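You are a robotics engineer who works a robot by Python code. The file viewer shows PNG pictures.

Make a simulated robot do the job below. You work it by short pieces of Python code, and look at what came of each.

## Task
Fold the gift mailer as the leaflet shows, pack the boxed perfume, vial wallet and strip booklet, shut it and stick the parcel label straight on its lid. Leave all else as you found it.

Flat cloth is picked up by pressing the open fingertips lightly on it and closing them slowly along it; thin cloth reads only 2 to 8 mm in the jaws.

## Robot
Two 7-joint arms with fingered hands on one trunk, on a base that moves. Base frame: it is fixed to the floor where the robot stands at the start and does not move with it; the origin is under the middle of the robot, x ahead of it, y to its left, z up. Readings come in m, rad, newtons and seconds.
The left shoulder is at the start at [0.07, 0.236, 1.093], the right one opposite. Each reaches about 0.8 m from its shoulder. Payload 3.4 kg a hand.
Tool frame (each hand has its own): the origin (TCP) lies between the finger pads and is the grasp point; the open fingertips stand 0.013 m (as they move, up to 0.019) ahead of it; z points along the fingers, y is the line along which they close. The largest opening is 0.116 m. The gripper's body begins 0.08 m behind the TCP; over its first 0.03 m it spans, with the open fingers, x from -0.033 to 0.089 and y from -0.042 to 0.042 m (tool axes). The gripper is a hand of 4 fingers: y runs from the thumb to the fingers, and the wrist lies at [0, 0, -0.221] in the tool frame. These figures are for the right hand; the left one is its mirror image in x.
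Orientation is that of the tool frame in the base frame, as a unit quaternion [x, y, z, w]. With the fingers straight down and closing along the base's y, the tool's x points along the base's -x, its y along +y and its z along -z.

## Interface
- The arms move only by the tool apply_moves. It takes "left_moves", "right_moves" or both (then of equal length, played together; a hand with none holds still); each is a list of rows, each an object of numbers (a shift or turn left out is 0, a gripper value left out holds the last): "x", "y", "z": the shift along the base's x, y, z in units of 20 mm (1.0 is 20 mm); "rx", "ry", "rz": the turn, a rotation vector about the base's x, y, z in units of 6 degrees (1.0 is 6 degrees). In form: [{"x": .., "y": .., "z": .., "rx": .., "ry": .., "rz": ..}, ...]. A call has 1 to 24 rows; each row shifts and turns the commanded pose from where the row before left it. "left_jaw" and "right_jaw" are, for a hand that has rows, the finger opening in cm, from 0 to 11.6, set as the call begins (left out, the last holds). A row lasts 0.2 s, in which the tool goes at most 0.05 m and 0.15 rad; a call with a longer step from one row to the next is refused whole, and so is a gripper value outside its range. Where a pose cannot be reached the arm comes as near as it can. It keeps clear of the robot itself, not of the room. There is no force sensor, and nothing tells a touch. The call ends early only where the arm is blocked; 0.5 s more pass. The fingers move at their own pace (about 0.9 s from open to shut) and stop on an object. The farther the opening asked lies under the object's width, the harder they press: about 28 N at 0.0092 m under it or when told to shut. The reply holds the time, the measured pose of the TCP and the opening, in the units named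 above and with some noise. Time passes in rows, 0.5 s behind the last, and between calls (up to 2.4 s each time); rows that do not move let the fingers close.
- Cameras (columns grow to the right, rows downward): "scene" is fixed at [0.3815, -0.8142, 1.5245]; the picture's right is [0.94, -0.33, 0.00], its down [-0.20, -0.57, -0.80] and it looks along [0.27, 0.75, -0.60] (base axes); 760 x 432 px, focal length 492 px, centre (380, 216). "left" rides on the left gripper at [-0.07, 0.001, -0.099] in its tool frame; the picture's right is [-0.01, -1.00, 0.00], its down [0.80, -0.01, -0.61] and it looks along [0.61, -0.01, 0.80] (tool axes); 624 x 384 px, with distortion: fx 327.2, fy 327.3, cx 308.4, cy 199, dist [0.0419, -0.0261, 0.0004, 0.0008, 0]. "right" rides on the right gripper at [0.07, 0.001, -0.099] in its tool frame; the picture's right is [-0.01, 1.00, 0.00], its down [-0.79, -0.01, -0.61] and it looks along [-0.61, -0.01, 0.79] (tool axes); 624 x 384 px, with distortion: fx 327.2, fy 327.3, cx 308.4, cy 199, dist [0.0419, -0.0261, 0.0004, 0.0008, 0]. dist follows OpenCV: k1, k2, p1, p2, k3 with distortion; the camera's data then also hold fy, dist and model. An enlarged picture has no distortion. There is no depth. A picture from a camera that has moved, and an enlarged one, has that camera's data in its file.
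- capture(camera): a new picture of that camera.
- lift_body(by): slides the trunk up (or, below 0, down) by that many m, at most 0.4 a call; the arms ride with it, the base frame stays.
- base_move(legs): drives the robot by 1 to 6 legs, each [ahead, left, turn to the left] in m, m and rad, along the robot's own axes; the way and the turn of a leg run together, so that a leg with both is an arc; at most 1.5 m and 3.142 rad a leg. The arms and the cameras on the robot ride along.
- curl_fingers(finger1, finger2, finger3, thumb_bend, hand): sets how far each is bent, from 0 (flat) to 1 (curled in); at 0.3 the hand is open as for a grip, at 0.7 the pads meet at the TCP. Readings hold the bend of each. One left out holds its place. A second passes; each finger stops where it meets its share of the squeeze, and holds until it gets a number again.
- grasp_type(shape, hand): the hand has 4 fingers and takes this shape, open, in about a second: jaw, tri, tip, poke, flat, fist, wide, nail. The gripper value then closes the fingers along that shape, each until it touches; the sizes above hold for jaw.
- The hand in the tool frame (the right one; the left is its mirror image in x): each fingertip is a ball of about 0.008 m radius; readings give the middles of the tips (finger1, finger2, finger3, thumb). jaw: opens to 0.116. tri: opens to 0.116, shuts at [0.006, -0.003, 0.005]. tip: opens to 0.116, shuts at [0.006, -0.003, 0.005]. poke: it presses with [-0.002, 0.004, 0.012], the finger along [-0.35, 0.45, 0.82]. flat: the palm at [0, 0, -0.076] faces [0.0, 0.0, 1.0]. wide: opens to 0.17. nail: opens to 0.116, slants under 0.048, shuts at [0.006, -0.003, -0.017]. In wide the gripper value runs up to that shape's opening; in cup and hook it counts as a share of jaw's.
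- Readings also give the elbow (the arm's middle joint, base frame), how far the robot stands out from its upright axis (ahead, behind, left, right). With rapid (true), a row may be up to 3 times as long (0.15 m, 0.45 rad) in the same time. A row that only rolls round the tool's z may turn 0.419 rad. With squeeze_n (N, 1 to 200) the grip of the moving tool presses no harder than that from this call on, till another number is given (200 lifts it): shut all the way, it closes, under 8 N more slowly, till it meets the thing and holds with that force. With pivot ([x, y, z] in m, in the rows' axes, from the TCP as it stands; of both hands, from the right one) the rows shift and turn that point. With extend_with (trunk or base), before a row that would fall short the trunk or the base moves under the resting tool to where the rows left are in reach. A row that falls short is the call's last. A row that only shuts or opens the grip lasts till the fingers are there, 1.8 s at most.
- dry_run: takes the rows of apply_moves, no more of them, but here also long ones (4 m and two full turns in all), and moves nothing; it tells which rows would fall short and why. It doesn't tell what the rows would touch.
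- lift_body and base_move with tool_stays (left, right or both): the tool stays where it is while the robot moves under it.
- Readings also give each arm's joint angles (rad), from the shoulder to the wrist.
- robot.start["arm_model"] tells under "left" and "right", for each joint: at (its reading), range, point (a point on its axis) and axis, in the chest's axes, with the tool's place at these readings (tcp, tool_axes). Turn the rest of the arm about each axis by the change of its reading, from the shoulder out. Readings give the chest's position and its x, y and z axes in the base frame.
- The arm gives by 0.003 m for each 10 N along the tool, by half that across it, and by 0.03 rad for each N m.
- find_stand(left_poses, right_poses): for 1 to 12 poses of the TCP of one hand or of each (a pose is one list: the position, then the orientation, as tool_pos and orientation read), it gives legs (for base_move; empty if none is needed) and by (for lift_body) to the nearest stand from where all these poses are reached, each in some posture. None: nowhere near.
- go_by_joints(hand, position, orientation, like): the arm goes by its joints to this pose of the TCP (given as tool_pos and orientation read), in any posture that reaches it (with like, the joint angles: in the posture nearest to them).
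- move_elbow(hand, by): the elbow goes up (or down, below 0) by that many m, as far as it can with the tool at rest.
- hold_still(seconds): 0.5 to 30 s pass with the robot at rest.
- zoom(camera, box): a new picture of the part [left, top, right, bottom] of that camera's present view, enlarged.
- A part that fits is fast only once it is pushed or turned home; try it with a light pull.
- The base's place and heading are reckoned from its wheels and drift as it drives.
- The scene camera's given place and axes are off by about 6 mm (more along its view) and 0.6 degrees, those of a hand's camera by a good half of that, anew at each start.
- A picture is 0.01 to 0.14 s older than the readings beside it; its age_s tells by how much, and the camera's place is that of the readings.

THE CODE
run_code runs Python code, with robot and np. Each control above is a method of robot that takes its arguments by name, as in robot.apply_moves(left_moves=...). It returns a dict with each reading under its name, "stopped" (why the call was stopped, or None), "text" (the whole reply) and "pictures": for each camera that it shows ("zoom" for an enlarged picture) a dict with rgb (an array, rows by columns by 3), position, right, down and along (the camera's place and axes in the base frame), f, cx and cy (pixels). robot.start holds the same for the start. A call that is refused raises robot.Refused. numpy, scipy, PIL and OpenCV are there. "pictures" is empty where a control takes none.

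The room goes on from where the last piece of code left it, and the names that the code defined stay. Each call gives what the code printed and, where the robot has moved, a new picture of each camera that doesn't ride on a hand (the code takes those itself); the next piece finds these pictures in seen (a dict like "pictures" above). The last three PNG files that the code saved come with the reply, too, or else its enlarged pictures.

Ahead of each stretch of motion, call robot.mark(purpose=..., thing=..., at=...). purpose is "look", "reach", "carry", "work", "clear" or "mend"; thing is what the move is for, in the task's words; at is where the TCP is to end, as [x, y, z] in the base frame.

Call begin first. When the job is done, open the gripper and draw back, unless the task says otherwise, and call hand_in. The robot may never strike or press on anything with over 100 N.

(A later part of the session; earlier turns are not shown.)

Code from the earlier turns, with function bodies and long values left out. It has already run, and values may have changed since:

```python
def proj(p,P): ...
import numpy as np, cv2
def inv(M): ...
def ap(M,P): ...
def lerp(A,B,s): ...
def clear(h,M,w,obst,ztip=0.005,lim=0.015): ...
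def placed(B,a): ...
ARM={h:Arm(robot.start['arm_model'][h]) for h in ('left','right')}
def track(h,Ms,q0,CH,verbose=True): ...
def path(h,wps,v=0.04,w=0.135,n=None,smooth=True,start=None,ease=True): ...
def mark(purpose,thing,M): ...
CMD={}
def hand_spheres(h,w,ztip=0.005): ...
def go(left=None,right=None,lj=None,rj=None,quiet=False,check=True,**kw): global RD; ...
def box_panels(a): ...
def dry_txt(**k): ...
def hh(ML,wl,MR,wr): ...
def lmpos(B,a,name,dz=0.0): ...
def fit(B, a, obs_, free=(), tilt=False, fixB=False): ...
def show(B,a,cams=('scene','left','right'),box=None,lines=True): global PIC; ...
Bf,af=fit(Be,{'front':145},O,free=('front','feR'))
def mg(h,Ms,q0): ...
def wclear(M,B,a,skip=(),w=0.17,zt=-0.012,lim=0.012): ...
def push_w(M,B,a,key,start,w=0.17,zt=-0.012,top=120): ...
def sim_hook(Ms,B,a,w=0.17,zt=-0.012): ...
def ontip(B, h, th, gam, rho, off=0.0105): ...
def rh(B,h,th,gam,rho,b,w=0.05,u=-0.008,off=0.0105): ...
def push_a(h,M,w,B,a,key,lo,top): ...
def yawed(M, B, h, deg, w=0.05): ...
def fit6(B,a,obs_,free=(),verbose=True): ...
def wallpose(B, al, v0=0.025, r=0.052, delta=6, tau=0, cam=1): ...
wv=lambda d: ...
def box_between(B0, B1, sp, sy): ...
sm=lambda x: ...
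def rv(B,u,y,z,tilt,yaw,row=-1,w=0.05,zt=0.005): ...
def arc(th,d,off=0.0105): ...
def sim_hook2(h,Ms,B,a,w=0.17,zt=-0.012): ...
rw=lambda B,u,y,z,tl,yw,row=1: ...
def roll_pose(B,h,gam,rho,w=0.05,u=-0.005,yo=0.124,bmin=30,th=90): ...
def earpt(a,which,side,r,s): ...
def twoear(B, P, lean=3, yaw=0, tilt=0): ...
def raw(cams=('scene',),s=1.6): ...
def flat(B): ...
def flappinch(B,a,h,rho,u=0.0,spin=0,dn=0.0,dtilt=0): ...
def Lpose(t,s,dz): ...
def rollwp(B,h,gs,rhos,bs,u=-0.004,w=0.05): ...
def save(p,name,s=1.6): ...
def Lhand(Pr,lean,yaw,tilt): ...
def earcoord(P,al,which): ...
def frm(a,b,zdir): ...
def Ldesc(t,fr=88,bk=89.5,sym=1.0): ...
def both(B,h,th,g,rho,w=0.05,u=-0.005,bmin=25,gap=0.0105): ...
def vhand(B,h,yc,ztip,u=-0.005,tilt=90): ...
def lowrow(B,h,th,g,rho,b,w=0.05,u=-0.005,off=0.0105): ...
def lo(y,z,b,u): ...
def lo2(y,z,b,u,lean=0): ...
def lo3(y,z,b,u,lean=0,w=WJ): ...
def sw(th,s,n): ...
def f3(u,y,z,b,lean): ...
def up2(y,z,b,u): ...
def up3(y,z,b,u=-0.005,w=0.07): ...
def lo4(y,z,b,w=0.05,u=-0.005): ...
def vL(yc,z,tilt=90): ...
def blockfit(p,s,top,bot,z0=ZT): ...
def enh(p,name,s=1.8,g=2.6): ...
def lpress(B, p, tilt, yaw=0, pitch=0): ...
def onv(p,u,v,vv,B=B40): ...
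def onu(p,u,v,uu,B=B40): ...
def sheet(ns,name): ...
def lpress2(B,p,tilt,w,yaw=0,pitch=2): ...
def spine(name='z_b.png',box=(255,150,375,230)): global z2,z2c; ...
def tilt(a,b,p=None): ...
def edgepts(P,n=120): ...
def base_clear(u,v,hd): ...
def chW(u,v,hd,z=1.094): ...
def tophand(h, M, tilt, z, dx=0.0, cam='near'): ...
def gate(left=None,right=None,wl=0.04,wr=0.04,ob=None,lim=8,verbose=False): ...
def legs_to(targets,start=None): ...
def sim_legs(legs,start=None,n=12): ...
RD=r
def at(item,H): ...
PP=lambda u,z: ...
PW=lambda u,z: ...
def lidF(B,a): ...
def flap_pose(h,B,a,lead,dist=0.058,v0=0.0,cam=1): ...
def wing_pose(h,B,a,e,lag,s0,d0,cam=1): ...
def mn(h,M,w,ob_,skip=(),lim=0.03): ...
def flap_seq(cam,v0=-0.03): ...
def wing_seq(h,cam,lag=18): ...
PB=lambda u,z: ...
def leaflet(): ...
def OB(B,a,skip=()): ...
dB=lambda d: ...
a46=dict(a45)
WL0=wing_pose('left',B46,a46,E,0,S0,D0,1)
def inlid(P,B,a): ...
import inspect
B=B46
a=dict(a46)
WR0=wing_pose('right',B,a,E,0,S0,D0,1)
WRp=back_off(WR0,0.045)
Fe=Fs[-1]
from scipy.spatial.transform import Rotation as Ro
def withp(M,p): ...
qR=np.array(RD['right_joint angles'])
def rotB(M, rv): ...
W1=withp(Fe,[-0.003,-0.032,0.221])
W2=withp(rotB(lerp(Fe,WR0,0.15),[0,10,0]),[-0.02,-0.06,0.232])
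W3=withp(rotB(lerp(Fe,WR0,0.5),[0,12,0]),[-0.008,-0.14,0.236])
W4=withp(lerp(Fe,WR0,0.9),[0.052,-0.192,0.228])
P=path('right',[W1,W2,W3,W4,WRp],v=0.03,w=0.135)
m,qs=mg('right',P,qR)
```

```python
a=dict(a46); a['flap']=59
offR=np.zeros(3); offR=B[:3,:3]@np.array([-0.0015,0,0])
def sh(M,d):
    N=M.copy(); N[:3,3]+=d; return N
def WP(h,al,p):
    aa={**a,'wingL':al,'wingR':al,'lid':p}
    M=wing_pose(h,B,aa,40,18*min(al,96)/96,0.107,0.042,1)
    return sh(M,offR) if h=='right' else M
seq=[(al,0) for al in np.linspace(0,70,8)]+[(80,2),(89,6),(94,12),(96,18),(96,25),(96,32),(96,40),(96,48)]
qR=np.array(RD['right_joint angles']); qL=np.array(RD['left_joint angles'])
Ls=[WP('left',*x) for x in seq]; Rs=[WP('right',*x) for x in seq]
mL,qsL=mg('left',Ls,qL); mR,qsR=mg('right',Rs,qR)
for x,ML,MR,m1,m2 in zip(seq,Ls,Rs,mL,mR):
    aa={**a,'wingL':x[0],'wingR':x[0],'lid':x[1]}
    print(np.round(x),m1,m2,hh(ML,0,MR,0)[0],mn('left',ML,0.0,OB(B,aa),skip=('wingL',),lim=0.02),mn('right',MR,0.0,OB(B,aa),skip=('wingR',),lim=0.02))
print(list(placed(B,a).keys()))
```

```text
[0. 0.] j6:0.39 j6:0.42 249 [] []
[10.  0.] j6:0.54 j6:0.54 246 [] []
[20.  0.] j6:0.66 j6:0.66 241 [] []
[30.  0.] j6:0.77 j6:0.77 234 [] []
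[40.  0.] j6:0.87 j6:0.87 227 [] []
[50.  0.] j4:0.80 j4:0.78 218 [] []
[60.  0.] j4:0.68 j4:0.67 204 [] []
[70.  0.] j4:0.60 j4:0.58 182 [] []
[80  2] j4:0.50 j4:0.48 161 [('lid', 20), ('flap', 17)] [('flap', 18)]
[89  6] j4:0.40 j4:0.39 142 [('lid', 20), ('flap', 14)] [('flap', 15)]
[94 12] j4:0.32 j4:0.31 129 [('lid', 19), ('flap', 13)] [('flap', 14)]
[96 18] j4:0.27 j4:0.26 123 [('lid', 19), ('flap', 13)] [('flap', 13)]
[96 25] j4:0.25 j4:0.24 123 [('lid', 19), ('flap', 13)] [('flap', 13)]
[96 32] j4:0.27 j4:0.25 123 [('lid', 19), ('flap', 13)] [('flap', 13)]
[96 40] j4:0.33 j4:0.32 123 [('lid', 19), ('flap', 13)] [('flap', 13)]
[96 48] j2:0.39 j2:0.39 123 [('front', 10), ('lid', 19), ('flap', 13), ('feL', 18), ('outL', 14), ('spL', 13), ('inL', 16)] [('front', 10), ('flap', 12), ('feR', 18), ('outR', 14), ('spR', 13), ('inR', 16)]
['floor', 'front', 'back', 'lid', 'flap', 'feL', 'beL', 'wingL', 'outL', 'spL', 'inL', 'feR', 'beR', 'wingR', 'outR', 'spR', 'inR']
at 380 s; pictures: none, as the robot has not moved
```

```python
WR0=WP('right',0,0)
mark('reach','right wing of the mailer lid',WR0)
P=path('right',[WR0],v=0.018,w=0.1); print(len(P))
r=go(right=P,rj=0.028)
r=go(right=[WR0]*2,rj=0,squeeze_n=11)
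print(RD['right_width'],RD['right_fingertips'])
if RD['right_width']<0.006 and not RD['stopped']:
    from scipy.interpolate import PchipInterpolator as PC
    key=np.array([(0,0),(35,0),(70,0),(80,2),(89,6),(94,12),(96,18)],float)
    sarc=np.r_[0,np.cumsum(np.hypot(np.diff(key[:,0]),1.6*np.diff(key[:,1])))]
    f=PC(sarc,key); n=19
    u=np.arange(1,n+1)/n; u=0.75*u+0.25*(3*u**2-2*u**3)
    sq=f(u*sarc[-1])
    Ls=[WP('left',*x) for x in sq]; Rs=[WP('right',*x) for x in sq]
    mark('work','wings of the mailer lid',Rs[-1])
    r=go(left=Ls,right=Rs)
    print(RD['left_width'],RD['right_width'],RD['left_fingertips'],RD['right_fingertips'])
    show(B,{**a,'wingL':96,'wingR':96,'lid':18},cams=('scene','left','right'),box=[245,85,435,290],lines=True)
```

```text
4
right pos [ 0.6799 -0.0527  0.9467] err mm [-1.1 -0.4 -1.9] deg [-0.4 -0.   0.1] w 0.0278 q [ 1.5   0.55 -1.4   0.76  2.28 -1.46  0.19]
t 381.9 stopped None chest z 1.0942
right pos [ 0.6807 -0.0522  0.9474] err mm [-0.3  0.1 -1.2] deg [-0.6 -0.2 -0. ] w 0.0 q [ 1.5   0.55 -1.39  0.76  2.28 -1.46  0.19]
t 383.6 stopped None chest z 1.0942
0.0 [[0.0189, 0.007, 0.0049], [-0.0183, 0.006, 0.0043], [-0.0193, -0.0079, 0.0041], [0.0191, -0.0068, 0.0046]]
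left pos [0.5511 0.1721 0.9344] err mm [-2.3 -2.3  2.6] deg [-0.4 -0.1  0.4] w 0.0 q [ 0.74  0.81 -1.    2.26  0.09 -1.14  2.81]
right pos [ 0.5939 -0.0228  0.9341] err mm [-3.4  0.1  2.3] deg [ 0.2  0.5 -0.2] w 0.0 q [ 1.02  0.93 -1.29  2.28  0.12 -1.12  3.02]
t 388.0 stopped None chest z 1.0942
0.0 0.0 [[-0.0188, 0.0076, 0.0044], [0.0191, 0.0073, 0.0035], [0.0186, -0.0061, 0.0054], [-0.0184, -0.0072, 0.0044]] [[0.019, 0.0073, 0.004], [-0.0183, 0.006, 0.0043], [-0.0194, -0.0073, 0.0044], [0.0191, -0.0068, 0.0046]]
at 388 s; pictures: scene, v_scene.png, v_left.png, v_right.png
```

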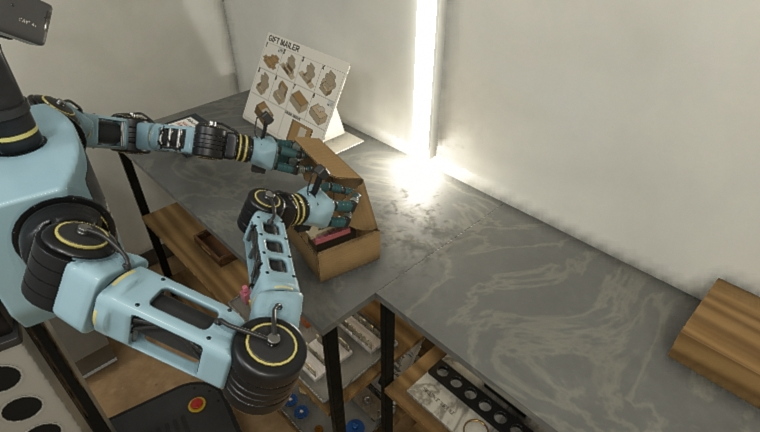

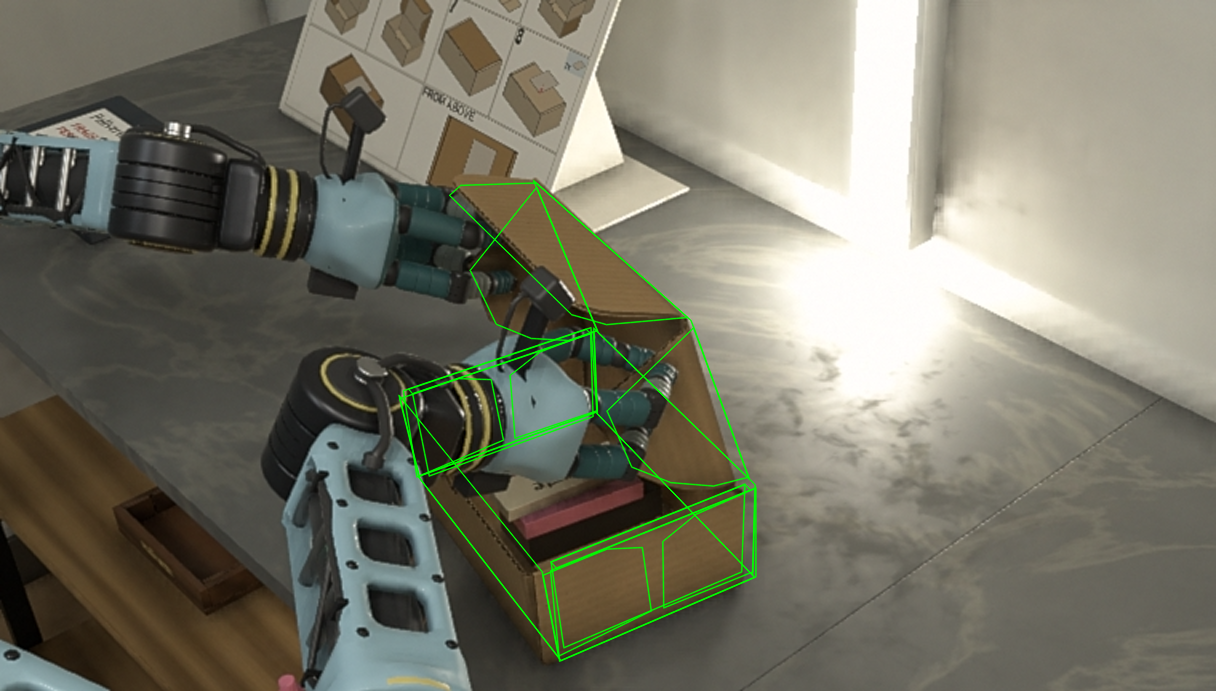

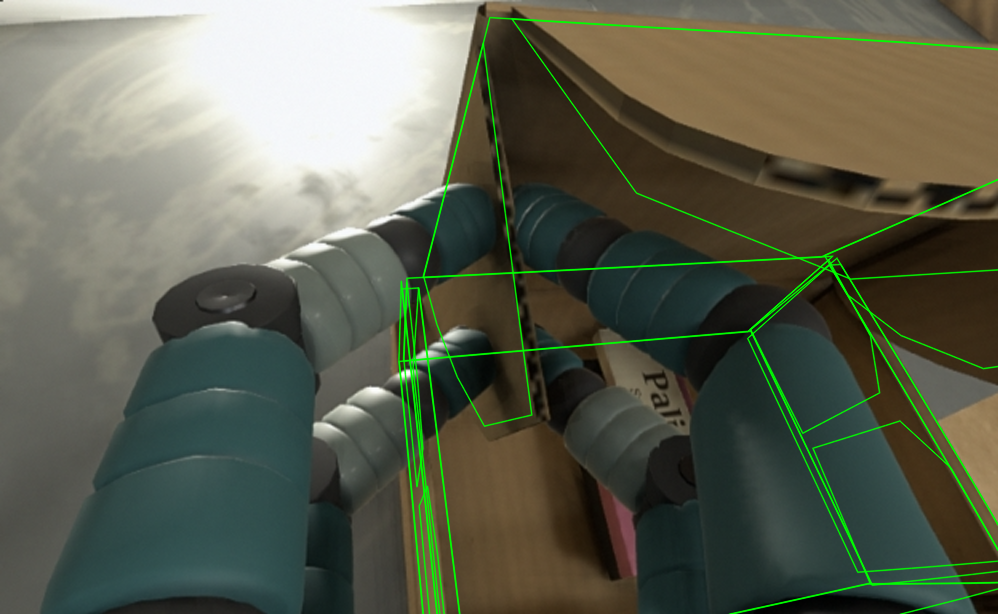

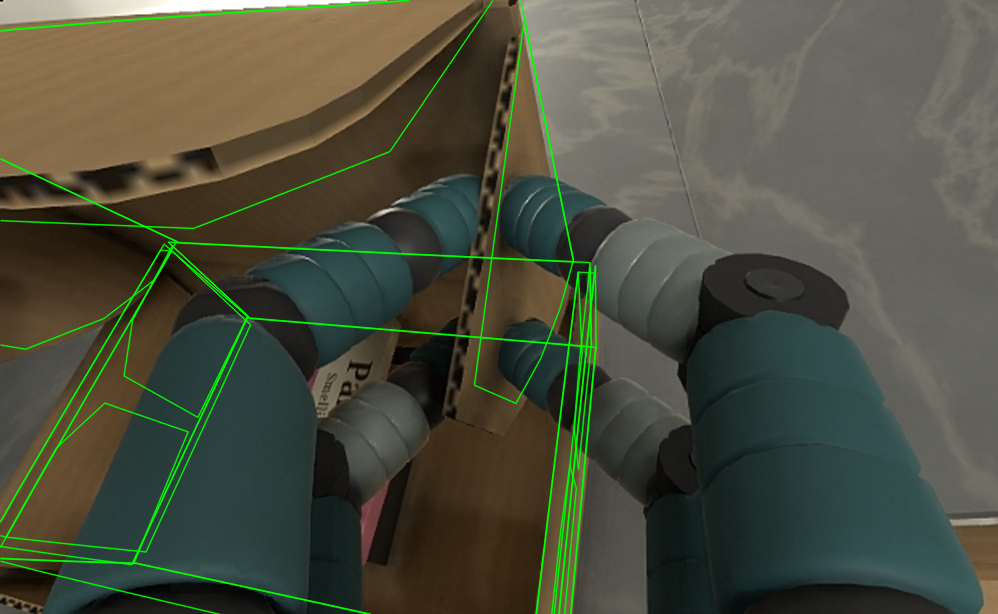

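```python
print(ARM['right'].rng.T)
show(B,{**a,'wingL':96,'wingR':96,'lid':18},cams=('scene',),box=[290,130,410,290],lines=False)
Ls=[WP('left',96,p) for p in np.linspace(18,48,9)[1:]]; Rs=[WP('right',96,p) for p in np.linspace(18,48,9)[1:]]
print(dry_txt(left=Ls,right=Rs))
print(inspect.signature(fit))
```

```text
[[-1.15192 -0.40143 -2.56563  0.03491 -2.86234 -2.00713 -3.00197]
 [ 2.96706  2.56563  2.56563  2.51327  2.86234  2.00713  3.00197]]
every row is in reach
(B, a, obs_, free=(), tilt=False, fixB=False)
at 388 s; pictures: scene, v_scene.png
```

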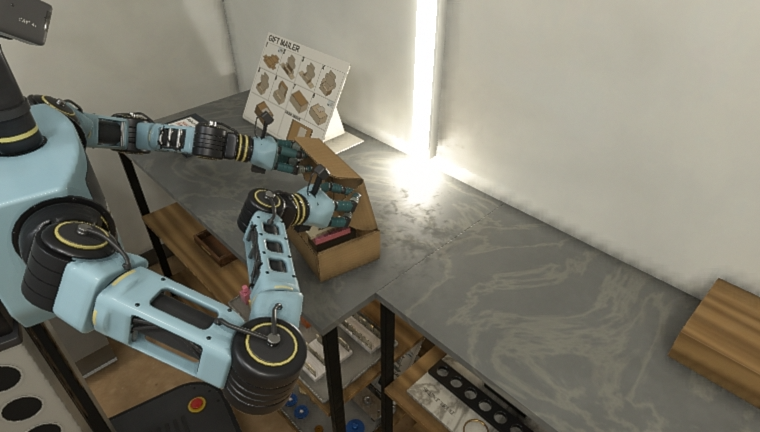

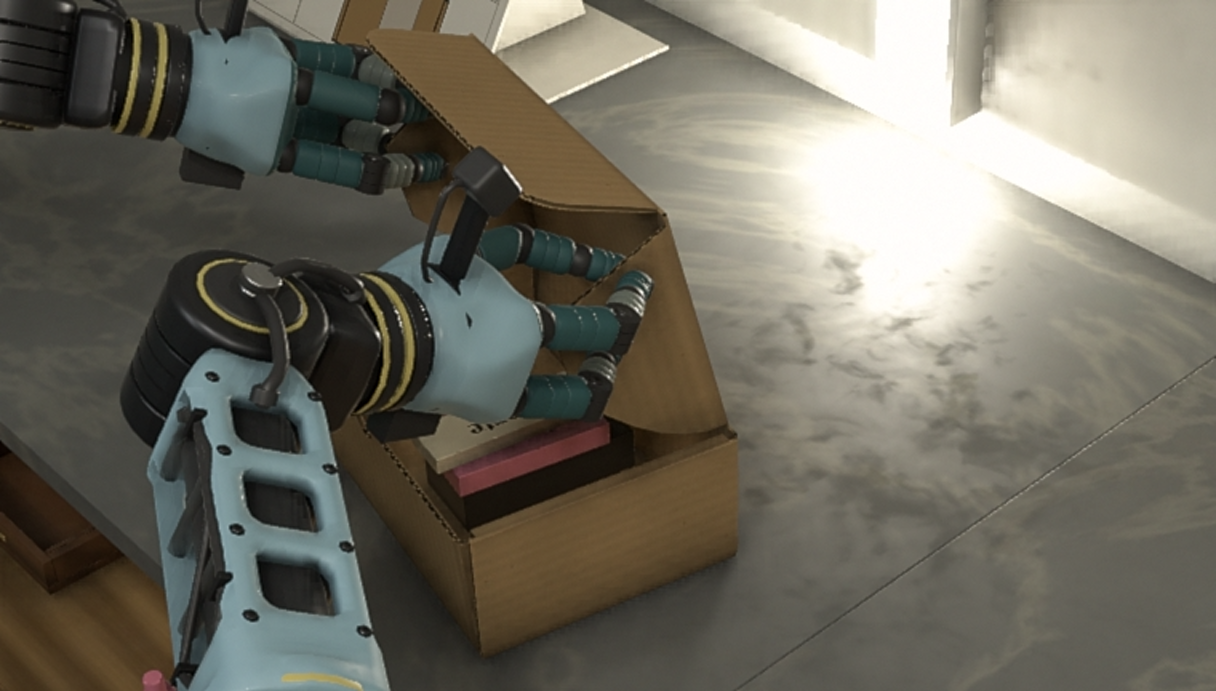

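```python
p=PIC['scene']
aa={**a,'wingL':98,'wingR':98,'lid':18}
Bf,af=fit(B,aa,[(p,1.6,'floorFR',(485,655)),(p,1.6,'floorBR',(738,552)),(p,1.6,'frontTopR',(468,541)),(p,1.6,'lidTopR',(665,213)),(p,1.6,'lidTopL',(473,37)),(p,1.6,'flapTL',(366,38))],free=('lid','flap'))
print(np.round(inv(B)@Bf,4),af)
show(Bf,af,cams=('scene','left','right'),box=[290,130,410,290],lines=True)
qR=np.array(RD['right_joint angles'])
m,qs=mg('right',Rs,qR); print(m); print(np.round(qs,2))
```

```text
Traceback (most recent call last):
  File "code326", line 3, in <module>
    Bf,af=fit(B,aa,[(p,1.6,'floorFR',(485,655)),(p,1.6,'floorBR',(738,552)),(p,1.6,'frontTopR',(468,541)),(p,1.6,'lidTopR',(665,213)),(p,1.6,'lidTopL',(473,37)),(p,1.6,'flapTL',(366,38))],free=('lid','flap'))
          ~~~^^^^^^^^^^^^^^^^^^^^^^^^^^^^^^^^^^^^^^^^^^^^^^^^^^^^^^^^^^^^^^^^^^^^^^^^^^^^^^^^^^^^^^^^^^^^^^^^^^^^^^^^^^^^^^^^^^^^^^^^^^^^^^^^^^^^^^^^^^^^^^^^^^^^^^^^^^^^^^^^^^^^^^^^^^^^^^^^^^^^^^^^^^^^^^^^^^^
TypeError: 'numpy.ndarray' object is not callable
at 388 s; pictures: none, as the robot has not moved
```

```python
import types
def names(co):
    s=set(co.co_names)
    for c in co.co_consts:
        if isinstance(c,types.CodeType): s|=names(c)
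    return s
G=globals()
mine={'B','a','ts','Fs','qR','qL','m','qs','t','M','r','okp','tt','wps','P','WR0','WRp','Fe','Ro','withp','W1','W2','W3','W4','i','rotB','offR','sh','WP','seq','Ls','Rs','mL','mR','qsL','qsR','x','ML','MR','m1','m2','aa','PC','key','sarc','f','n','u','sq','p','im','names','G','mine'}
for k,v in list(G.items()):
    if isinstance(v,types.FunctionType):
        hit=(names(v.__code__)&mine)
        if hit and k not in('WP','withp','rotB','names'): print(k,hit)
print({k:type(G[k]).__name__ for k in names(fit.__code__) if k in G})
```

```text
ba {'x'}
fit {'x'}
on_tool_x {'ML'}
vpose {'sh'}
fit6 {'x'}
Lpose {'P'}
blockfit {'x'}
{'np': 'module', 'inv': 'function', 'least_squares': 'function', 'Rz': 'function', 'RV': 'function', 'proj': 'function', 'W': 'ndarray', 'x': 'tuple', 'T': 'function', 'lmpos': 'function'}
at 388 s; pictures: none, as the robot has not moved
```

```python
import traceback
try:
    Bf,af=fit(B,aa,[(p,1.6,'floorFR',(485,655)),(p,1.6,'floorBR',(738,552)),(p,1.6,'frontTopR',(468,541)),(p,1.6,'lidTopR',(665,213)),(p,1.6,'lidTopL',(473,37)),(p,1.6,'flapTL',(366,38))],free=('lid','flap'))
except Exception: print(traceback.format_exc())
print({k:type(G[k]).__name__ for k in names(lmpos.__code__) if k in G})
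print({k:type(G[k]).__name__ for k in names(proj.__code__) if k in G})
```

```text
Traceback (most recent call last):
  File "code328", line 3, in <module>
    Bf,af=fit(B,aa,[(p,1.6,'floorFR',(485,655)),(p,1.6,'floorBR',(738,552)),(p,1.6,'frontTopR',(468,541)),(p,1.6,'lidTopR',(665,213)),(p,1.6,'lidTopL',(473,37)),(p,1.6,'flapTL',(366,38))],free=('lid','flap'))
          ~~~^^^^^^^^^^^^^^^^^^^^^^^^^^^^^^^^^^^^^^^^^^^^^^^^^^^^^^^^^^^^^^^^^^^^^^^^^^^^^^^^^^^^^^^^^^^^^^^^^^^^^^^^^^^^^^^^^^^^^^^^^^^^^^^^^^^^^^^^^^^^^^^^^^^^^^^^^^^^^^^^^^^^^^^^^^^^^^^^^^^^^^^^^^^^^^^^^^^
  File "<string>", line 24, in fit
  File "<string>", line 21, in f
  File "<string>", line 12, in lmpos
TypeError: 'numpy.ndarray' object is not callable

{'ap': 'function', 'box_panels': 'function', 'LM': 'ndarray'}
{'np': 'module'}
at 388 s; pictures: none, as the robot has not moved
```

```python
import dis
print([ (i.opname,i.argval) for i in dis.get_instructions(lmpos) if i.opname.startswith(('LOAD','CALL','STORE','UNPACK','BINARY'))])
pl=placed(np.eye(4),a46)
for k in ('floor','front','back','lid','flap','wingR','outR','spR','inR'):
    v=pl[k]; print(k,len(v),np.round(v[0][:3,3],4)); print(np.round(np.array(v[1]),4).tolist()); 
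bp=box_panels(a46); print(type(bp), type(list(bp.values())[0]), len(list(bp.values())[0]))
```

```text
[('LOAD_GLOBAL', 'LM'), ('LOAD_FAST', 'name'), ('CALL', 1), ('UNPACK_SEQUENCE', 2), ('STORE_FAST_STORE_FAST', ('p', 'x')), ('LOAD_GLOBAL', 'ap'), ('LOAD_FAST', 'B'), ('LOAD_GLOBAL', 'box_panels'), ('LOAD_FAST', 'a'), ('CALL', 1), ('LOAD_FAST', 'p'), ('BINARY_SUBSCR', None), ('LOAD_CONST', 0), ('BINARY_SUBSCR', None), ('BINARY_OP', 4), ('LOAD_FAST', 'x'), ('LOAD_CONST', 0), ('LOAD_CONST', 0), ('LOAD_FAST', 'dz'), ('BINARY_OP', 0), ('CALL', 2)]
floor 2 [0.     0.     0.0015]
[[-0.0747, -0.1145], [0.0747, -0.1145], [0.0747, 0.1145], [-0.0747, 0.1145]]
front 2 [-0.0693  0.     -0.073 ]
[[-0.1524, -0.112], [-0.0747, -0.112], [-0.0747, 0.112], [-0.1524, 0.112]]
back 2 [ 0.0727  0.     -0.0731]
[[0.0747, -0.112], [0.1534, -0.112], [0.1534, 0.112], [0.0747, 0.112]]
lid 2 [ 0.0727  0.     -0.0731]
[[0.1534, -0.1049], [0.2987, -0.1049], [0.2987, 0.1049], [0.1534, 0.1049]]
flap 2 [ 0.0727  0.     -0.0731]
[[0.2987, -0.1009], [0.3552, -0.1009], [0.3703, -0.0858], [0.3703, 0.0858], [0.3552, 0.1009], [0.2987, 0.1009]]
wingR 2 [ 0.0727  0.     -0.0731]
[[0.1645, -0.1292], [0.1867, -0.1544], [0.2159, -0.1735], [0.2674, -0.1735], [0.2926, -0.1049], [0.1554, -0.1049]]
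outR 2 [ 0.     -0.1145 -0.113 ]
[[-0.0757, -0.1927], [0.0757, -0.1927], [0.0757, -0.1145], [-0.0757, -0.1145]]
spR 2 [ 0.     -0.3072  0.0797]
[[-0.0716, -0.1998], [0.0716, -0.1998], [0.0716, -0.1927], [-0.0716, -0.1927]]
inR 2 [ 0.     -0.1075  0.2795]
[[-0.0686, -0.2755], [0.0686, -0.2755], [0.0716, -0.1998], [-0.0716, -0.1998]]
<class 'dict'> <class 'tuple'> 2
at 388 s; pictures: none, as the robot has not moved
```

```python
def LM(name):
    sg=1 if name[-1]=='L' else -1; nm=name[:-1]; sd=name[-1]
    tab={'floorF':('floor',(-0.0757,0.1145)),'floorB':('floor',(0.0757,0.1145)),'frontTop':('front',(-0.1524,0.112)),'backTop':('back',(0.1534,0.112)),
         'lidTop':('lid',(0.2987,0.1049)),'flapT':('flap',(0.3703,0.0858)),'flapS':('flap',(0.3552,0.1009)),
         'wingA':('wing'+sd,(0.2674,0.1735)),'wingB':('wing'+sd,(0.2159,0.1735)),
         'sideTopF':('out'+sd,(-0.0757,0.1927)),'sideTopB':('out'+sd,(0.0757,0.1927))}
    pn,(x_,y_)=tab[nm]; return pn,np.array([x_,sg*y_,0.0])
p=PIC['scene']
Bf,af=fit(B,aa,[(p,1.6,'floorFR',(485,655)),(p,1.6,'floorBR',(738,552)),(p,1.6,'frontTopR',(468,541)),(p,1.6,'lidTopR',(665,213)),(p,1.6,'lidTopL',(473,37)),(p,1.6,'flapTL',(366,38))],free=('lid','flap'))
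print(np.round(inv(B)@Bf,4),af)
show(Bf,af,cams=('scene','left','right'),box=[290,130,410,290],lines=True)
qR=np.array(RD['right_joint angles'])
m,qs=mg('right',Rs,qR); print(m); print(np.round(qs,2))
```

```text
box W [-0.0591  0.0417  0.7605] yaw -9.6 tilt [-0.  0.] {'front': 85.9, 'back': 88.5, 'lid': 15.3, 'beR': 90.0, 'inR': 180.0, 'feR': 90.0, 'feL': 90.0, 'beL': 90.0, 'outL': 90.0, 'inL': 180.0, 'outR': 90.0, 'flap': 55.2, 'wingL': 98.0, 'wingR': 98.0}
resid mm {'floorFR': 0.4, 'floorBR': 2.1, 'frontTopR': 1.9, 'lidTopR': 1.4, 'lidTopL': 1.8, 'flapTL': 0.0}
[[ 9.998e-01  1.980e-02  0.000e+00 -6.500e-03]
 [-1.980e-02  9.998e-01  0.000e+00 -3.000e-04]
 [-0.000e+00 -0.000e+00  1.000e+00 -0.000e+00]
 [ 0.000e+00  0.000e+00  0.000e+00  1.000e+00]] {'front': np.float64(85.91355243202091), 'back': np.float64(88.48007833746982), 'lid': np.float64(15.297968741652907), 'beR': 90, 'inR': 180, 'feR': 90, 'feL': 90, 'beL': 90, 'outL': 90, 'inL': 180, 'outR': 90, 'flap': np.float64(55.17767206283428), 'wingL': 98, 'wingR': 98}
['j4:0.24', 'j4:0.24', 'j4:0.24', 'j4:0.26', 'j4:0.29', 'j4:0.33', 'j4:0.38', 'j2:0.39']
[[ 0.05  0.17 -0.37  2.27 -0.07 -1.02  1.96]
 [-0.05  0.12 -0.35  2.28 -0.11 -0.89  1.89]
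 [-0.12  0.11 -0.34  2.27 -0.15 -0.75  1.88]
 [-0.19  0.09 -0.33  2.25 -0.19 -0.61  1.86]
 [-0.25  0.06 -0.32  2.22 -0.21 -0.47  1.83]
 [-0.3   0.03 -0.3   2.19 -0.2  -0.32  1.77]
 [-0.34 -0.   -0.28  2.14 -0.14 -0.18  1.67]
 [-0.36 -0.01 -0.26  2.08 -0.   -0.04  1.5 ]]
at 388 s; pictures: v_scene.png, v_left.png, v_right.png
```

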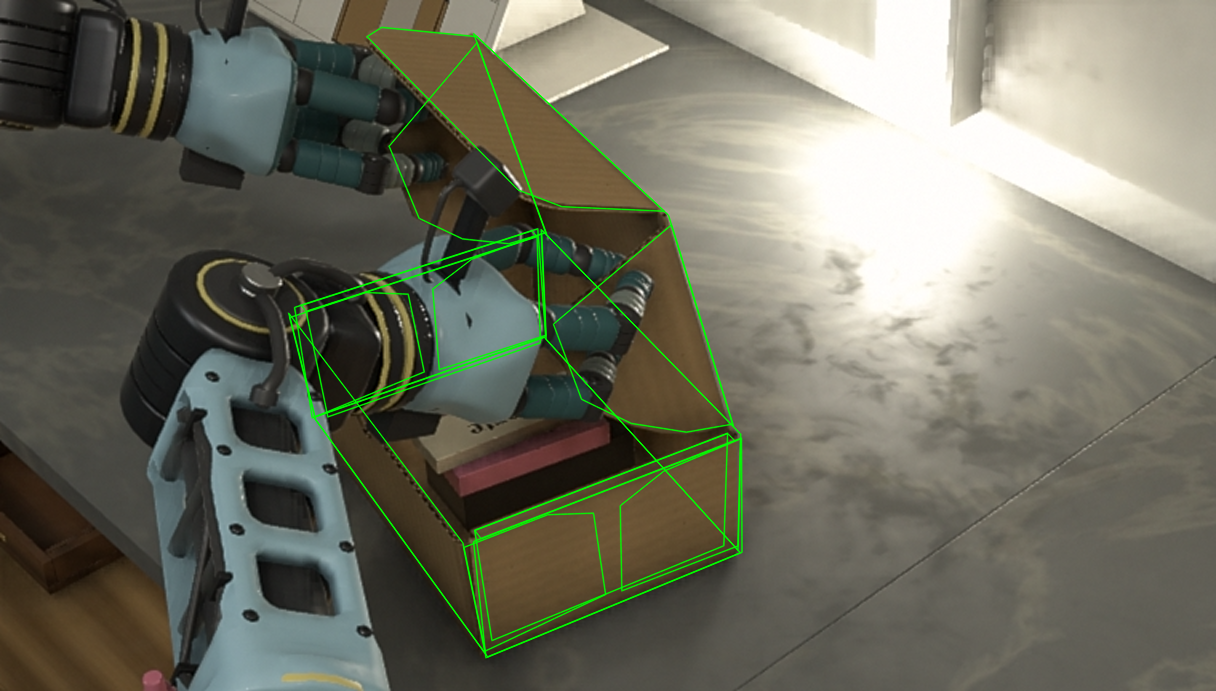

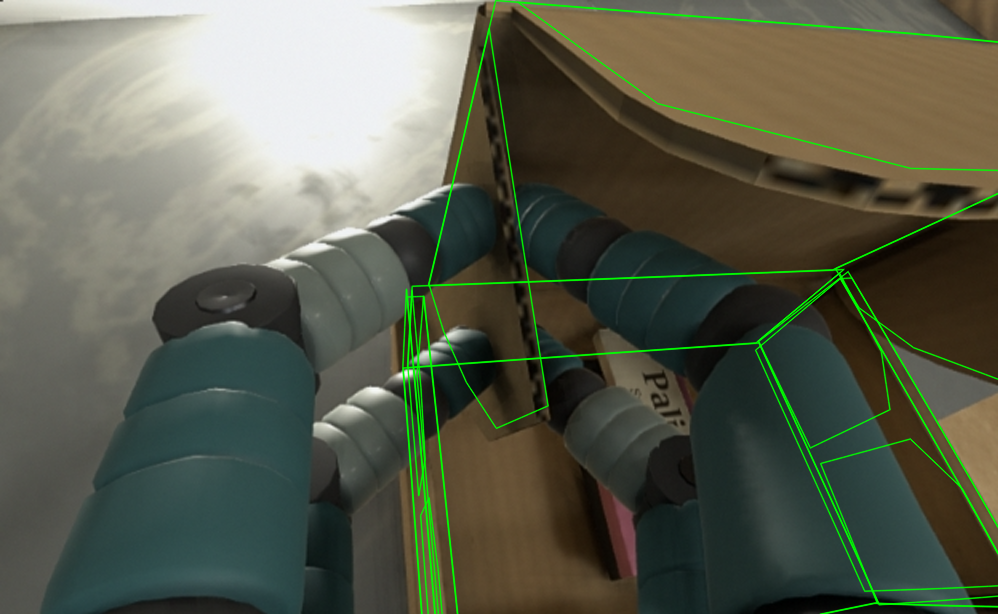

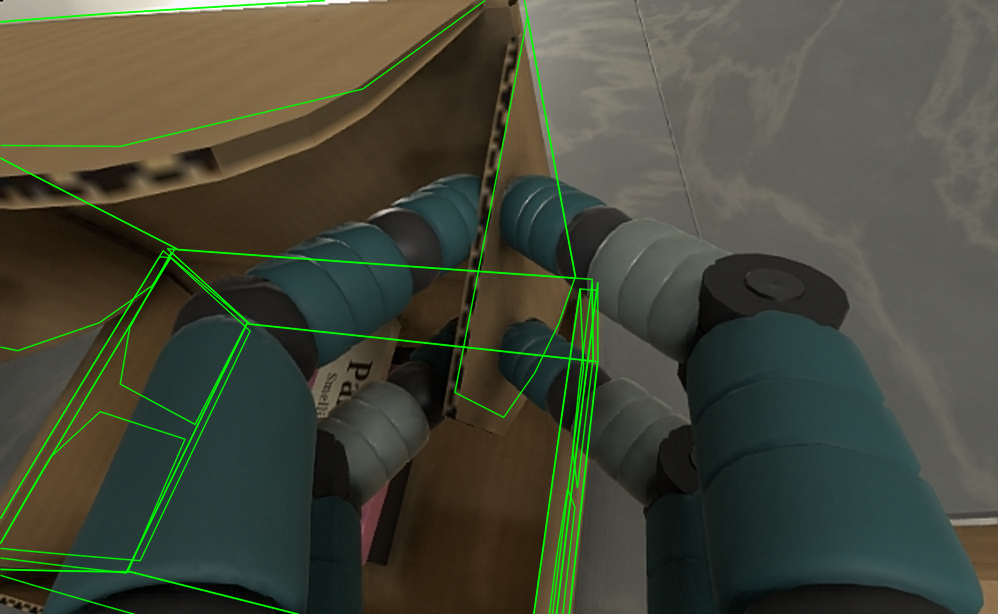

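```python
B47=Bf; a47={**af,'lid':16,'flap':57,'wingL':99,'wingR':99}
B=B47; a=dict(a47)
o_,s_,n_,v_=lidF(B,a); print(np.round(ap(inv(B),o_),4))
def hinge_rot(M,deg,err=np.zeros(3)):
    R_=Ro.from_rotvec(-v_*np.radians(deg)).as_matrix()
    N=M.copy(); N[:3,:3]=R_@M[:3,:3]; N[:3,3]=o_+R_@(M[:3,3]+err-o_)-err; return N
eL=np.array([-2.3,-2.3,2.6])*0.0005; eR=np.array([-3.4,0.1,2.3])*0.0005
n=9; uu=np.arange(1,n+1)/n; uu=0.6*uu+0.4*(3*uu**2-2*uu**3)
Ls=[hinge_rot(CMD['left'],31*k,eL) for k in uu]; Rs=[hinge_rot(CMD['right'],31*k,eR) for k in uu]
for k,ML_,MR_ in zip(uu,Ls,Rs):
    aa={**a,'lid':16+31*k}
    print(round(16+31*k),np.round(ap(inv(B),ML_[:3,3]),3),np.round(ap(inv(B),MR_[:3,3]),3),mn('left',ML_,0.0,OB(B,aa),skip=('wingL',),lim=0.02),mn('right',MR_,0.0,OB(B,aa),skip=('wingR',),lim=0.02))
print(dry_txt(left=Ls,right=Rs))
for w in (0.02,0.025,0.03): print(w,mn('left',Ls[-1],w,OB(B,aa),skip=('wingL',),lim=0.02),mn('right',Rs[-1],w,OB(B,aa),skip=('wingR',),lim=0.02))
```

```text
[0.0768 0.     0.0798]
18 [0.005 0.102 0.168] [ 0.008 -0.101  0.168] [('lid', 20), ('flap', 19)] [('lid', 17), ('flap', 18)]
22 [0.    0.102 0.164] [ 0.003 -0.101  0.164] [('lid', 20), ('flap', 19)] [('lid', 17), ('flap', 18)]
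25 [-0.005  0.102  0.159] [-0.003 -0.101  0.159] [('lid', 20), ('flap', 19)] [('lid', 17), ('flap', 19)]
29 [-0.01   0.102  0.153] [-0.008 -0.101  0.153] [('lid', 20), ('flap', 19)] [('lid', 17), ('flap', 19)]
34 [-0.016  0.102  0.146] [-0.013 -0.101  0.147] [('flap', 20)] [('lid', 17), ('flap', 19)]
38 [-0.02   0.102  0.139] [-0.018 -0.101  0.14 ] [('flap', 20)] [('lid', 17), ('flap', 19)]
41 [-0.024  0.102  0.133] [-0.022 -0.101  0.134] [('flap', 20)] [('lid', 17), ('flap', 19)]
45 [-0.027  0.102  0.127] [-0.024 -0.101  0.128] [('front', 15), ('flap', 20), ('outL', 18), ('spL', 17), ('inL', 20)] [('front', 15), ('lid', 18), ('flap', 19), ('outR', 19), ('spR', 18)]
47 [-0.029  0.102  0.123] [-0.026 -0.101  0.124] [('front', 8), ('flap', 20), ('feL', 17), ('outL', 13), ('spL', 12), ('inL', 15)] [('front', 9), ('lid', 18), ('flap', 19), ('feR', 19), ('outR', 15), ('spR', 14), ('inR', 16)]
every row is in reach
0.02 [('front', 9), ('flap', 19), ('outL', 15), ('spL', 14), ('inL', 17)] [('front', 9), ('lid', 19), ('flap', 19), ('outR', 17), ('spR', 15), ('inR', 18)]
0.025 [('front', 9), ('flap', 19), ('outL', 16), ('spL', 15), ('inL', 18)] [('front', 9), ('flap', 19), ('outR', 17), ('spR', 16), ('inR', 19)]
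0.03 [('front', 9), ('flap', 19), ('outL', 16), ('spL', 15), ('inL', 19)] [('front', 9), ('flap', 19), ('outR', 17), ('spR', 16), ('inR', 20)]
at 388 s; pictures: scene
```

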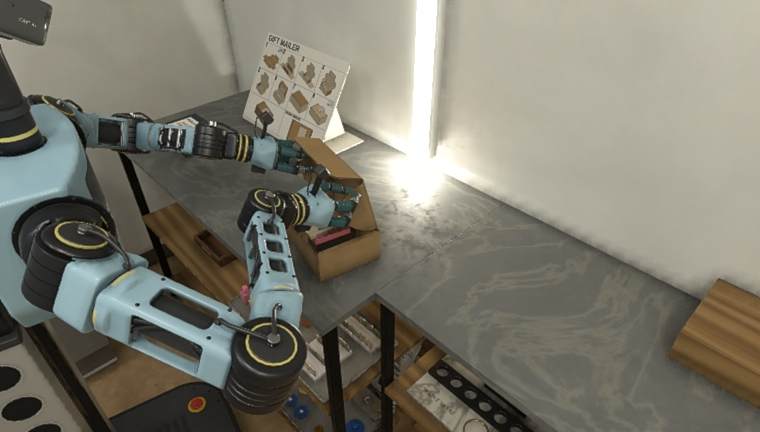

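```python
print(np.round(ap(inv(B),np.array(RD['left_elbow'])),3),np.round(ap(inv(B),np.array(RD['right_elbow'])),3))
Ls=[hinge_rot(CMD['left'],30*k,eL) for k in uu]; Rs=[hinge_rot(CMD['right'],30*k,eR) for k in uu]
mark('work','lid of the mailer',Rs[-1])
r=go(left=Ls,right=Rs)
a['lid']=46
print(RD['left_width'],RD['right_width'],RD['left_fingertips'],RD['right_fingertips'])
print(np.round(ap(inv(B),np.array(RD['left_elbow'])),3),np.round(ap(inv(B),np.array(RD['right_elbow'])),3))
show(B,a,cams=('scene','left','right'),box=[290,130,410,290],lines=True)
```

```text
[-0.328  0.415  0.191] [-0.294 -0.441  0.24 ]
left pos [0.5157 0.1642 0.8871] err mm [-1.3 -2.5  2.2] deg [-0.2 -0.1  0.3] w 0.0004 q [-0.21  0.31 -0.48  2.09 -1.28 -0.34  3.02]
right pos [ 0.5565 -0.032   0.8871] err mm [-4.3 -1.4  1.1] deg [ 0.3  0.2 -0.1] w 0.0 q [-0.22  0.36 -0.49  2.12 -1.25 -0.38  3.01]
t 390.7 stopped None chest z 1.0931
0.0004 0.0 [[-0.0188, 0.0076, 0.0044], [0.0191, 0.0073, 0.0035], [0.0186, -0.0061, 0.0054], [-0.0196, -0.0055, 0.0042]] [[0.019, 0.0073, 0.004], [-0.0187, 0.0071, 0.004], [-0.0193, -0.0063, 0.0041], [0.0191, -0.0068, 0.0046]]
[-0.505  0.297  0.071] [-0.491 -0.325  0.075]
at 391 s; pictures: scene, v_scene.png, v_left.png, v_right.png
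```

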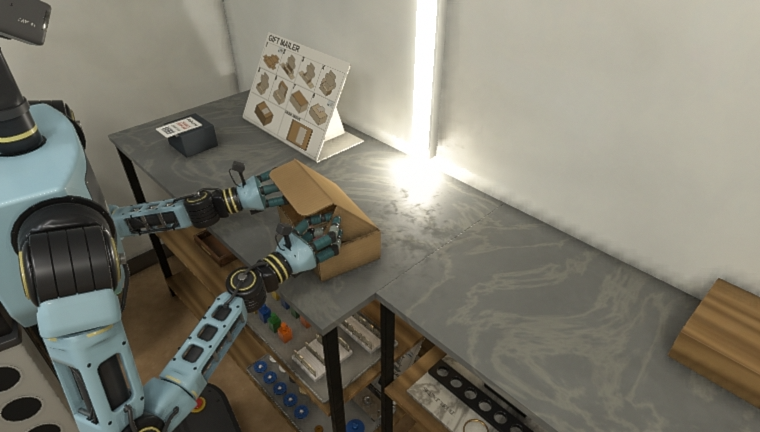

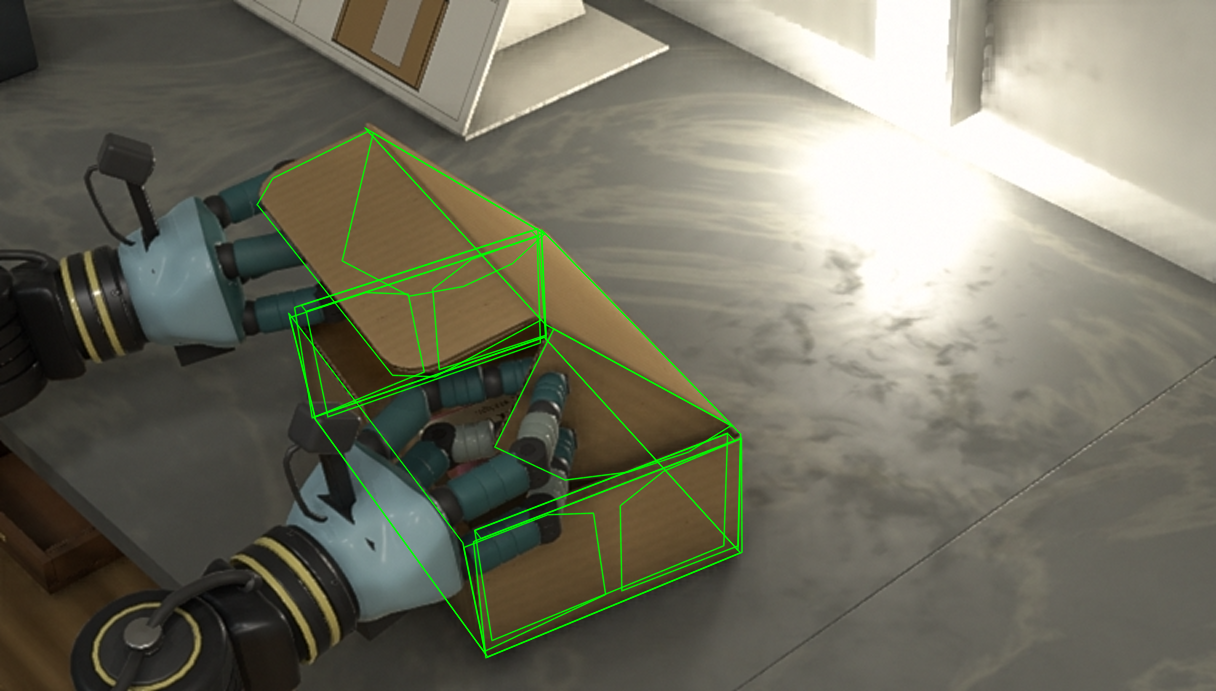

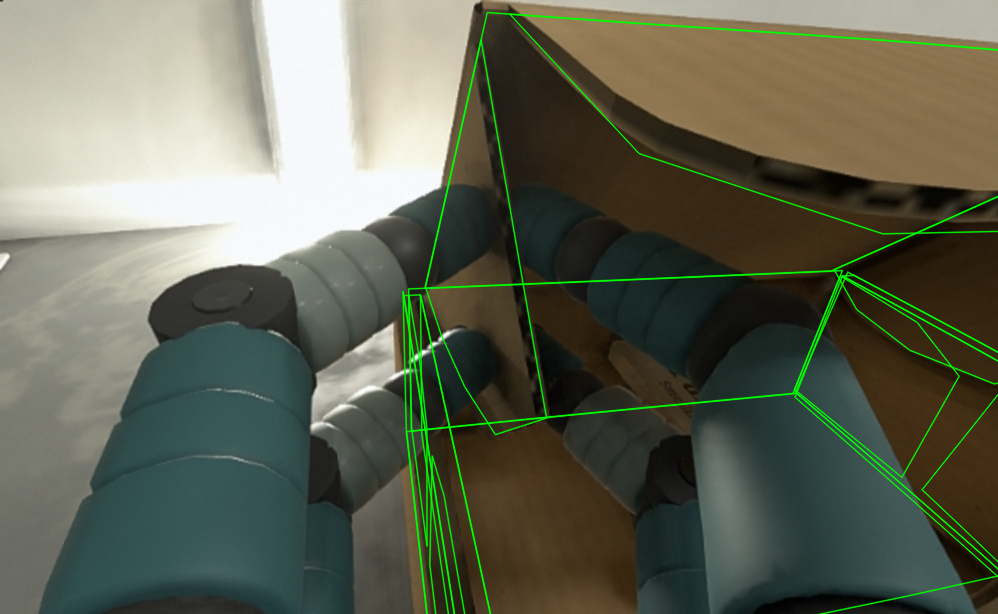

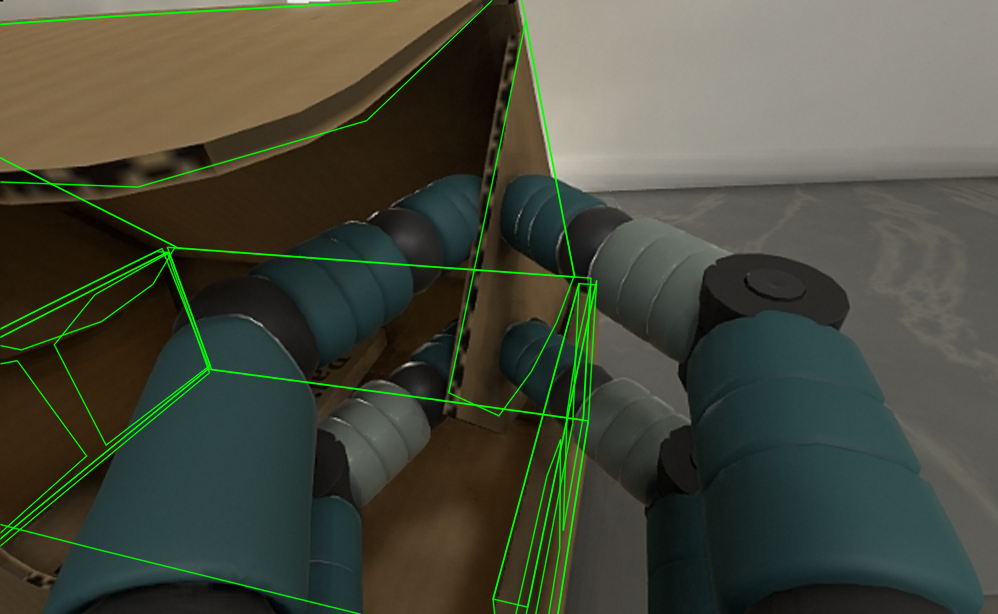

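```python
show(B,a,cams=('scene',),box=[290,170,390,280],lines=False)
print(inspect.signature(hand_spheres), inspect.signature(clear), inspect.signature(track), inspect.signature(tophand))
S_,N_=hand_spheres('right',0.02); print(len(S_)); 
for s1,n1 in zip(S_,N_): print(n1,np.round(s1,3))
```

```text
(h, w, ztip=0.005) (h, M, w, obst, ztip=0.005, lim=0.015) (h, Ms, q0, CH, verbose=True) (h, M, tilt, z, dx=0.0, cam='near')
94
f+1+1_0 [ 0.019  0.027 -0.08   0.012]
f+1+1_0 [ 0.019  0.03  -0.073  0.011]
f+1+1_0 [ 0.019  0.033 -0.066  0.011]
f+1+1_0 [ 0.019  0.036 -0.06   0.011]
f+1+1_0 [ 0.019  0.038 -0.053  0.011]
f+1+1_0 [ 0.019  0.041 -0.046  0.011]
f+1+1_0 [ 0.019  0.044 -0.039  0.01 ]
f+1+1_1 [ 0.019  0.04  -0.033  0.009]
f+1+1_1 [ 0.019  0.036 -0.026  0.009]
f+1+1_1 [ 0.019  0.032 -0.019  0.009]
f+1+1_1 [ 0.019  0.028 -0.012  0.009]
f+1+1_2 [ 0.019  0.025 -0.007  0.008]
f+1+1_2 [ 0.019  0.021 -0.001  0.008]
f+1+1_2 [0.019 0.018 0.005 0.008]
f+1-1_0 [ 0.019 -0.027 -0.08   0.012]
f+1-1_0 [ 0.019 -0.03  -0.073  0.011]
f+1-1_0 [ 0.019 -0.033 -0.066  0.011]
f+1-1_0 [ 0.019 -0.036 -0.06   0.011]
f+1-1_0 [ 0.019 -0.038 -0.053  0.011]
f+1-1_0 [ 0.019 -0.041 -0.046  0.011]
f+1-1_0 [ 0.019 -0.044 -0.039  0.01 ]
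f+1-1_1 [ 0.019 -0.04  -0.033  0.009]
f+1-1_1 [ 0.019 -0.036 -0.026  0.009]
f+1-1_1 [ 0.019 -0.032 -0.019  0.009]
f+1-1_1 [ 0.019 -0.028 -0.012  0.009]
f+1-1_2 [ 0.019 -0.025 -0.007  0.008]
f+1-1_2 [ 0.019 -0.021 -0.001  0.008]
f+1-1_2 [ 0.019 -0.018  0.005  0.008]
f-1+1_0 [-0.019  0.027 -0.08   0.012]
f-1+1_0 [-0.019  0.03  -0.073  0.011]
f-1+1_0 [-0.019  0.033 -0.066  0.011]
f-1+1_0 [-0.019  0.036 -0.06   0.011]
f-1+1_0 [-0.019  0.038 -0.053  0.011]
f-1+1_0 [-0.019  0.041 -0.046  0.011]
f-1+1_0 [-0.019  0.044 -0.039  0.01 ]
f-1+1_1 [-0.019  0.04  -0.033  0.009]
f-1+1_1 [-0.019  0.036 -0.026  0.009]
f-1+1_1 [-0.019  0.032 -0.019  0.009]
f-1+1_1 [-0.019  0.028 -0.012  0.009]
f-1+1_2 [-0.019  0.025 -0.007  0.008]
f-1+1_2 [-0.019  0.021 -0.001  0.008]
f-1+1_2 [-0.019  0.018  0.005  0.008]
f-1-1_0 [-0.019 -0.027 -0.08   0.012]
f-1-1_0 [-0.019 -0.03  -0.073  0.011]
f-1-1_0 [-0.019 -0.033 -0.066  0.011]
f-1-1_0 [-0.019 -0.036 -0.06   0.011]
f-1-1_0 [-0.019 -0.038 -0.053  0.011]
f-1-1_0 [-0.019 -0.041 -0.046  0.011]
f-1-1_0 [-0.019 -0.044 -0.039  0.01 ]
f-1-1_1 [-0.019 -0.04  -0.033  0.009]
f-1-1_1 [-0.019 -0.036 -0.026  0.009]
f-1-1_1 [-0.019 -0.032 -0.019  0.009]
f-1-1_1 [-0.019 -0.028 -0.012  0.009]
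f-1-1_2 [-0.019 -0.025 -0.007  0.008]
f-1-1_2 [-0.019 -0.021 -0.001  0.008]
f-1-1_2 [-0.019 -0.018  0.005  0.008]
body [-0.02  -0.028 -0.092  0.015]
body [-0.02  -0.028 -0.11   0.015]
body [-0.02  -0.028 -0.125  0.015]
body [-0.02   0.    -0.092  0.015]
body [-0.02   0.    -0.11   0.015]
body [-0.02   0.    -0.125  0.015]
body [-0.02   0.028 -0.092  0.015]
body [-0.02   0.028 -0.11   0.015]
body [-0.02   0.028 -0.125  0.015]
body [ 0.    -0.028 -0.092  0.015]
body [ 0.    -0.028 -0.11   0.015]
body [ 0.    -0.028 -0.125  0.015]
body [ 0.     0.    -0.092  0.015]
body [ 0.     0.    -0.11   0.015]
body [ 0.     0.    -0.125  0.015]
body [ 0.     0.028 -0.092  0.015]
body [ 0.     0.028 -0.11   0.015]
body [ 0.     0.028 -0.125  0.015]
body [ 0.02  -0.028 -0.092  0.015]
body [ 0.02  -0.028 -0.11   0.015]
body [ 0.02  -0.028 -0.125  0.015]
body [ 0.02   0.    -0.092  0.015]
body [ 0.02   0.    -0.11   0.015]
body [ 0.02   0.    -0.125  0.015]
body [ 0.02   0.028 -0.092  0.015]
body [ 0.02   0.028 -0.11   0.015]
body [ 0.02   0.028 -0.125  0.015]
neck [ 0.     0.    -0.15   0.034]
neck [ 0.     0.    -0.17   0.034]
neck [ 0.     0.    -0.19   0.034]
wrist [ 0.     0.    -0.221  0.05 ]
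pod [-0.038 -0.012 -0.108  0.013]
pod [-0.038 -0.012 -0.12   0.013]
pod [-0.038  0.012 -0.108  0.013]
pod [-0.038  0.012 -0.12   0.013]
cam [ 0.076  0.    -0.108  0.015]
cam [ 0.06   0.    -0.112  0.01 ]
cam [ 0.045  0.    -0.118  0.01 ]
at 391 s; pictures: v_scene.png
```

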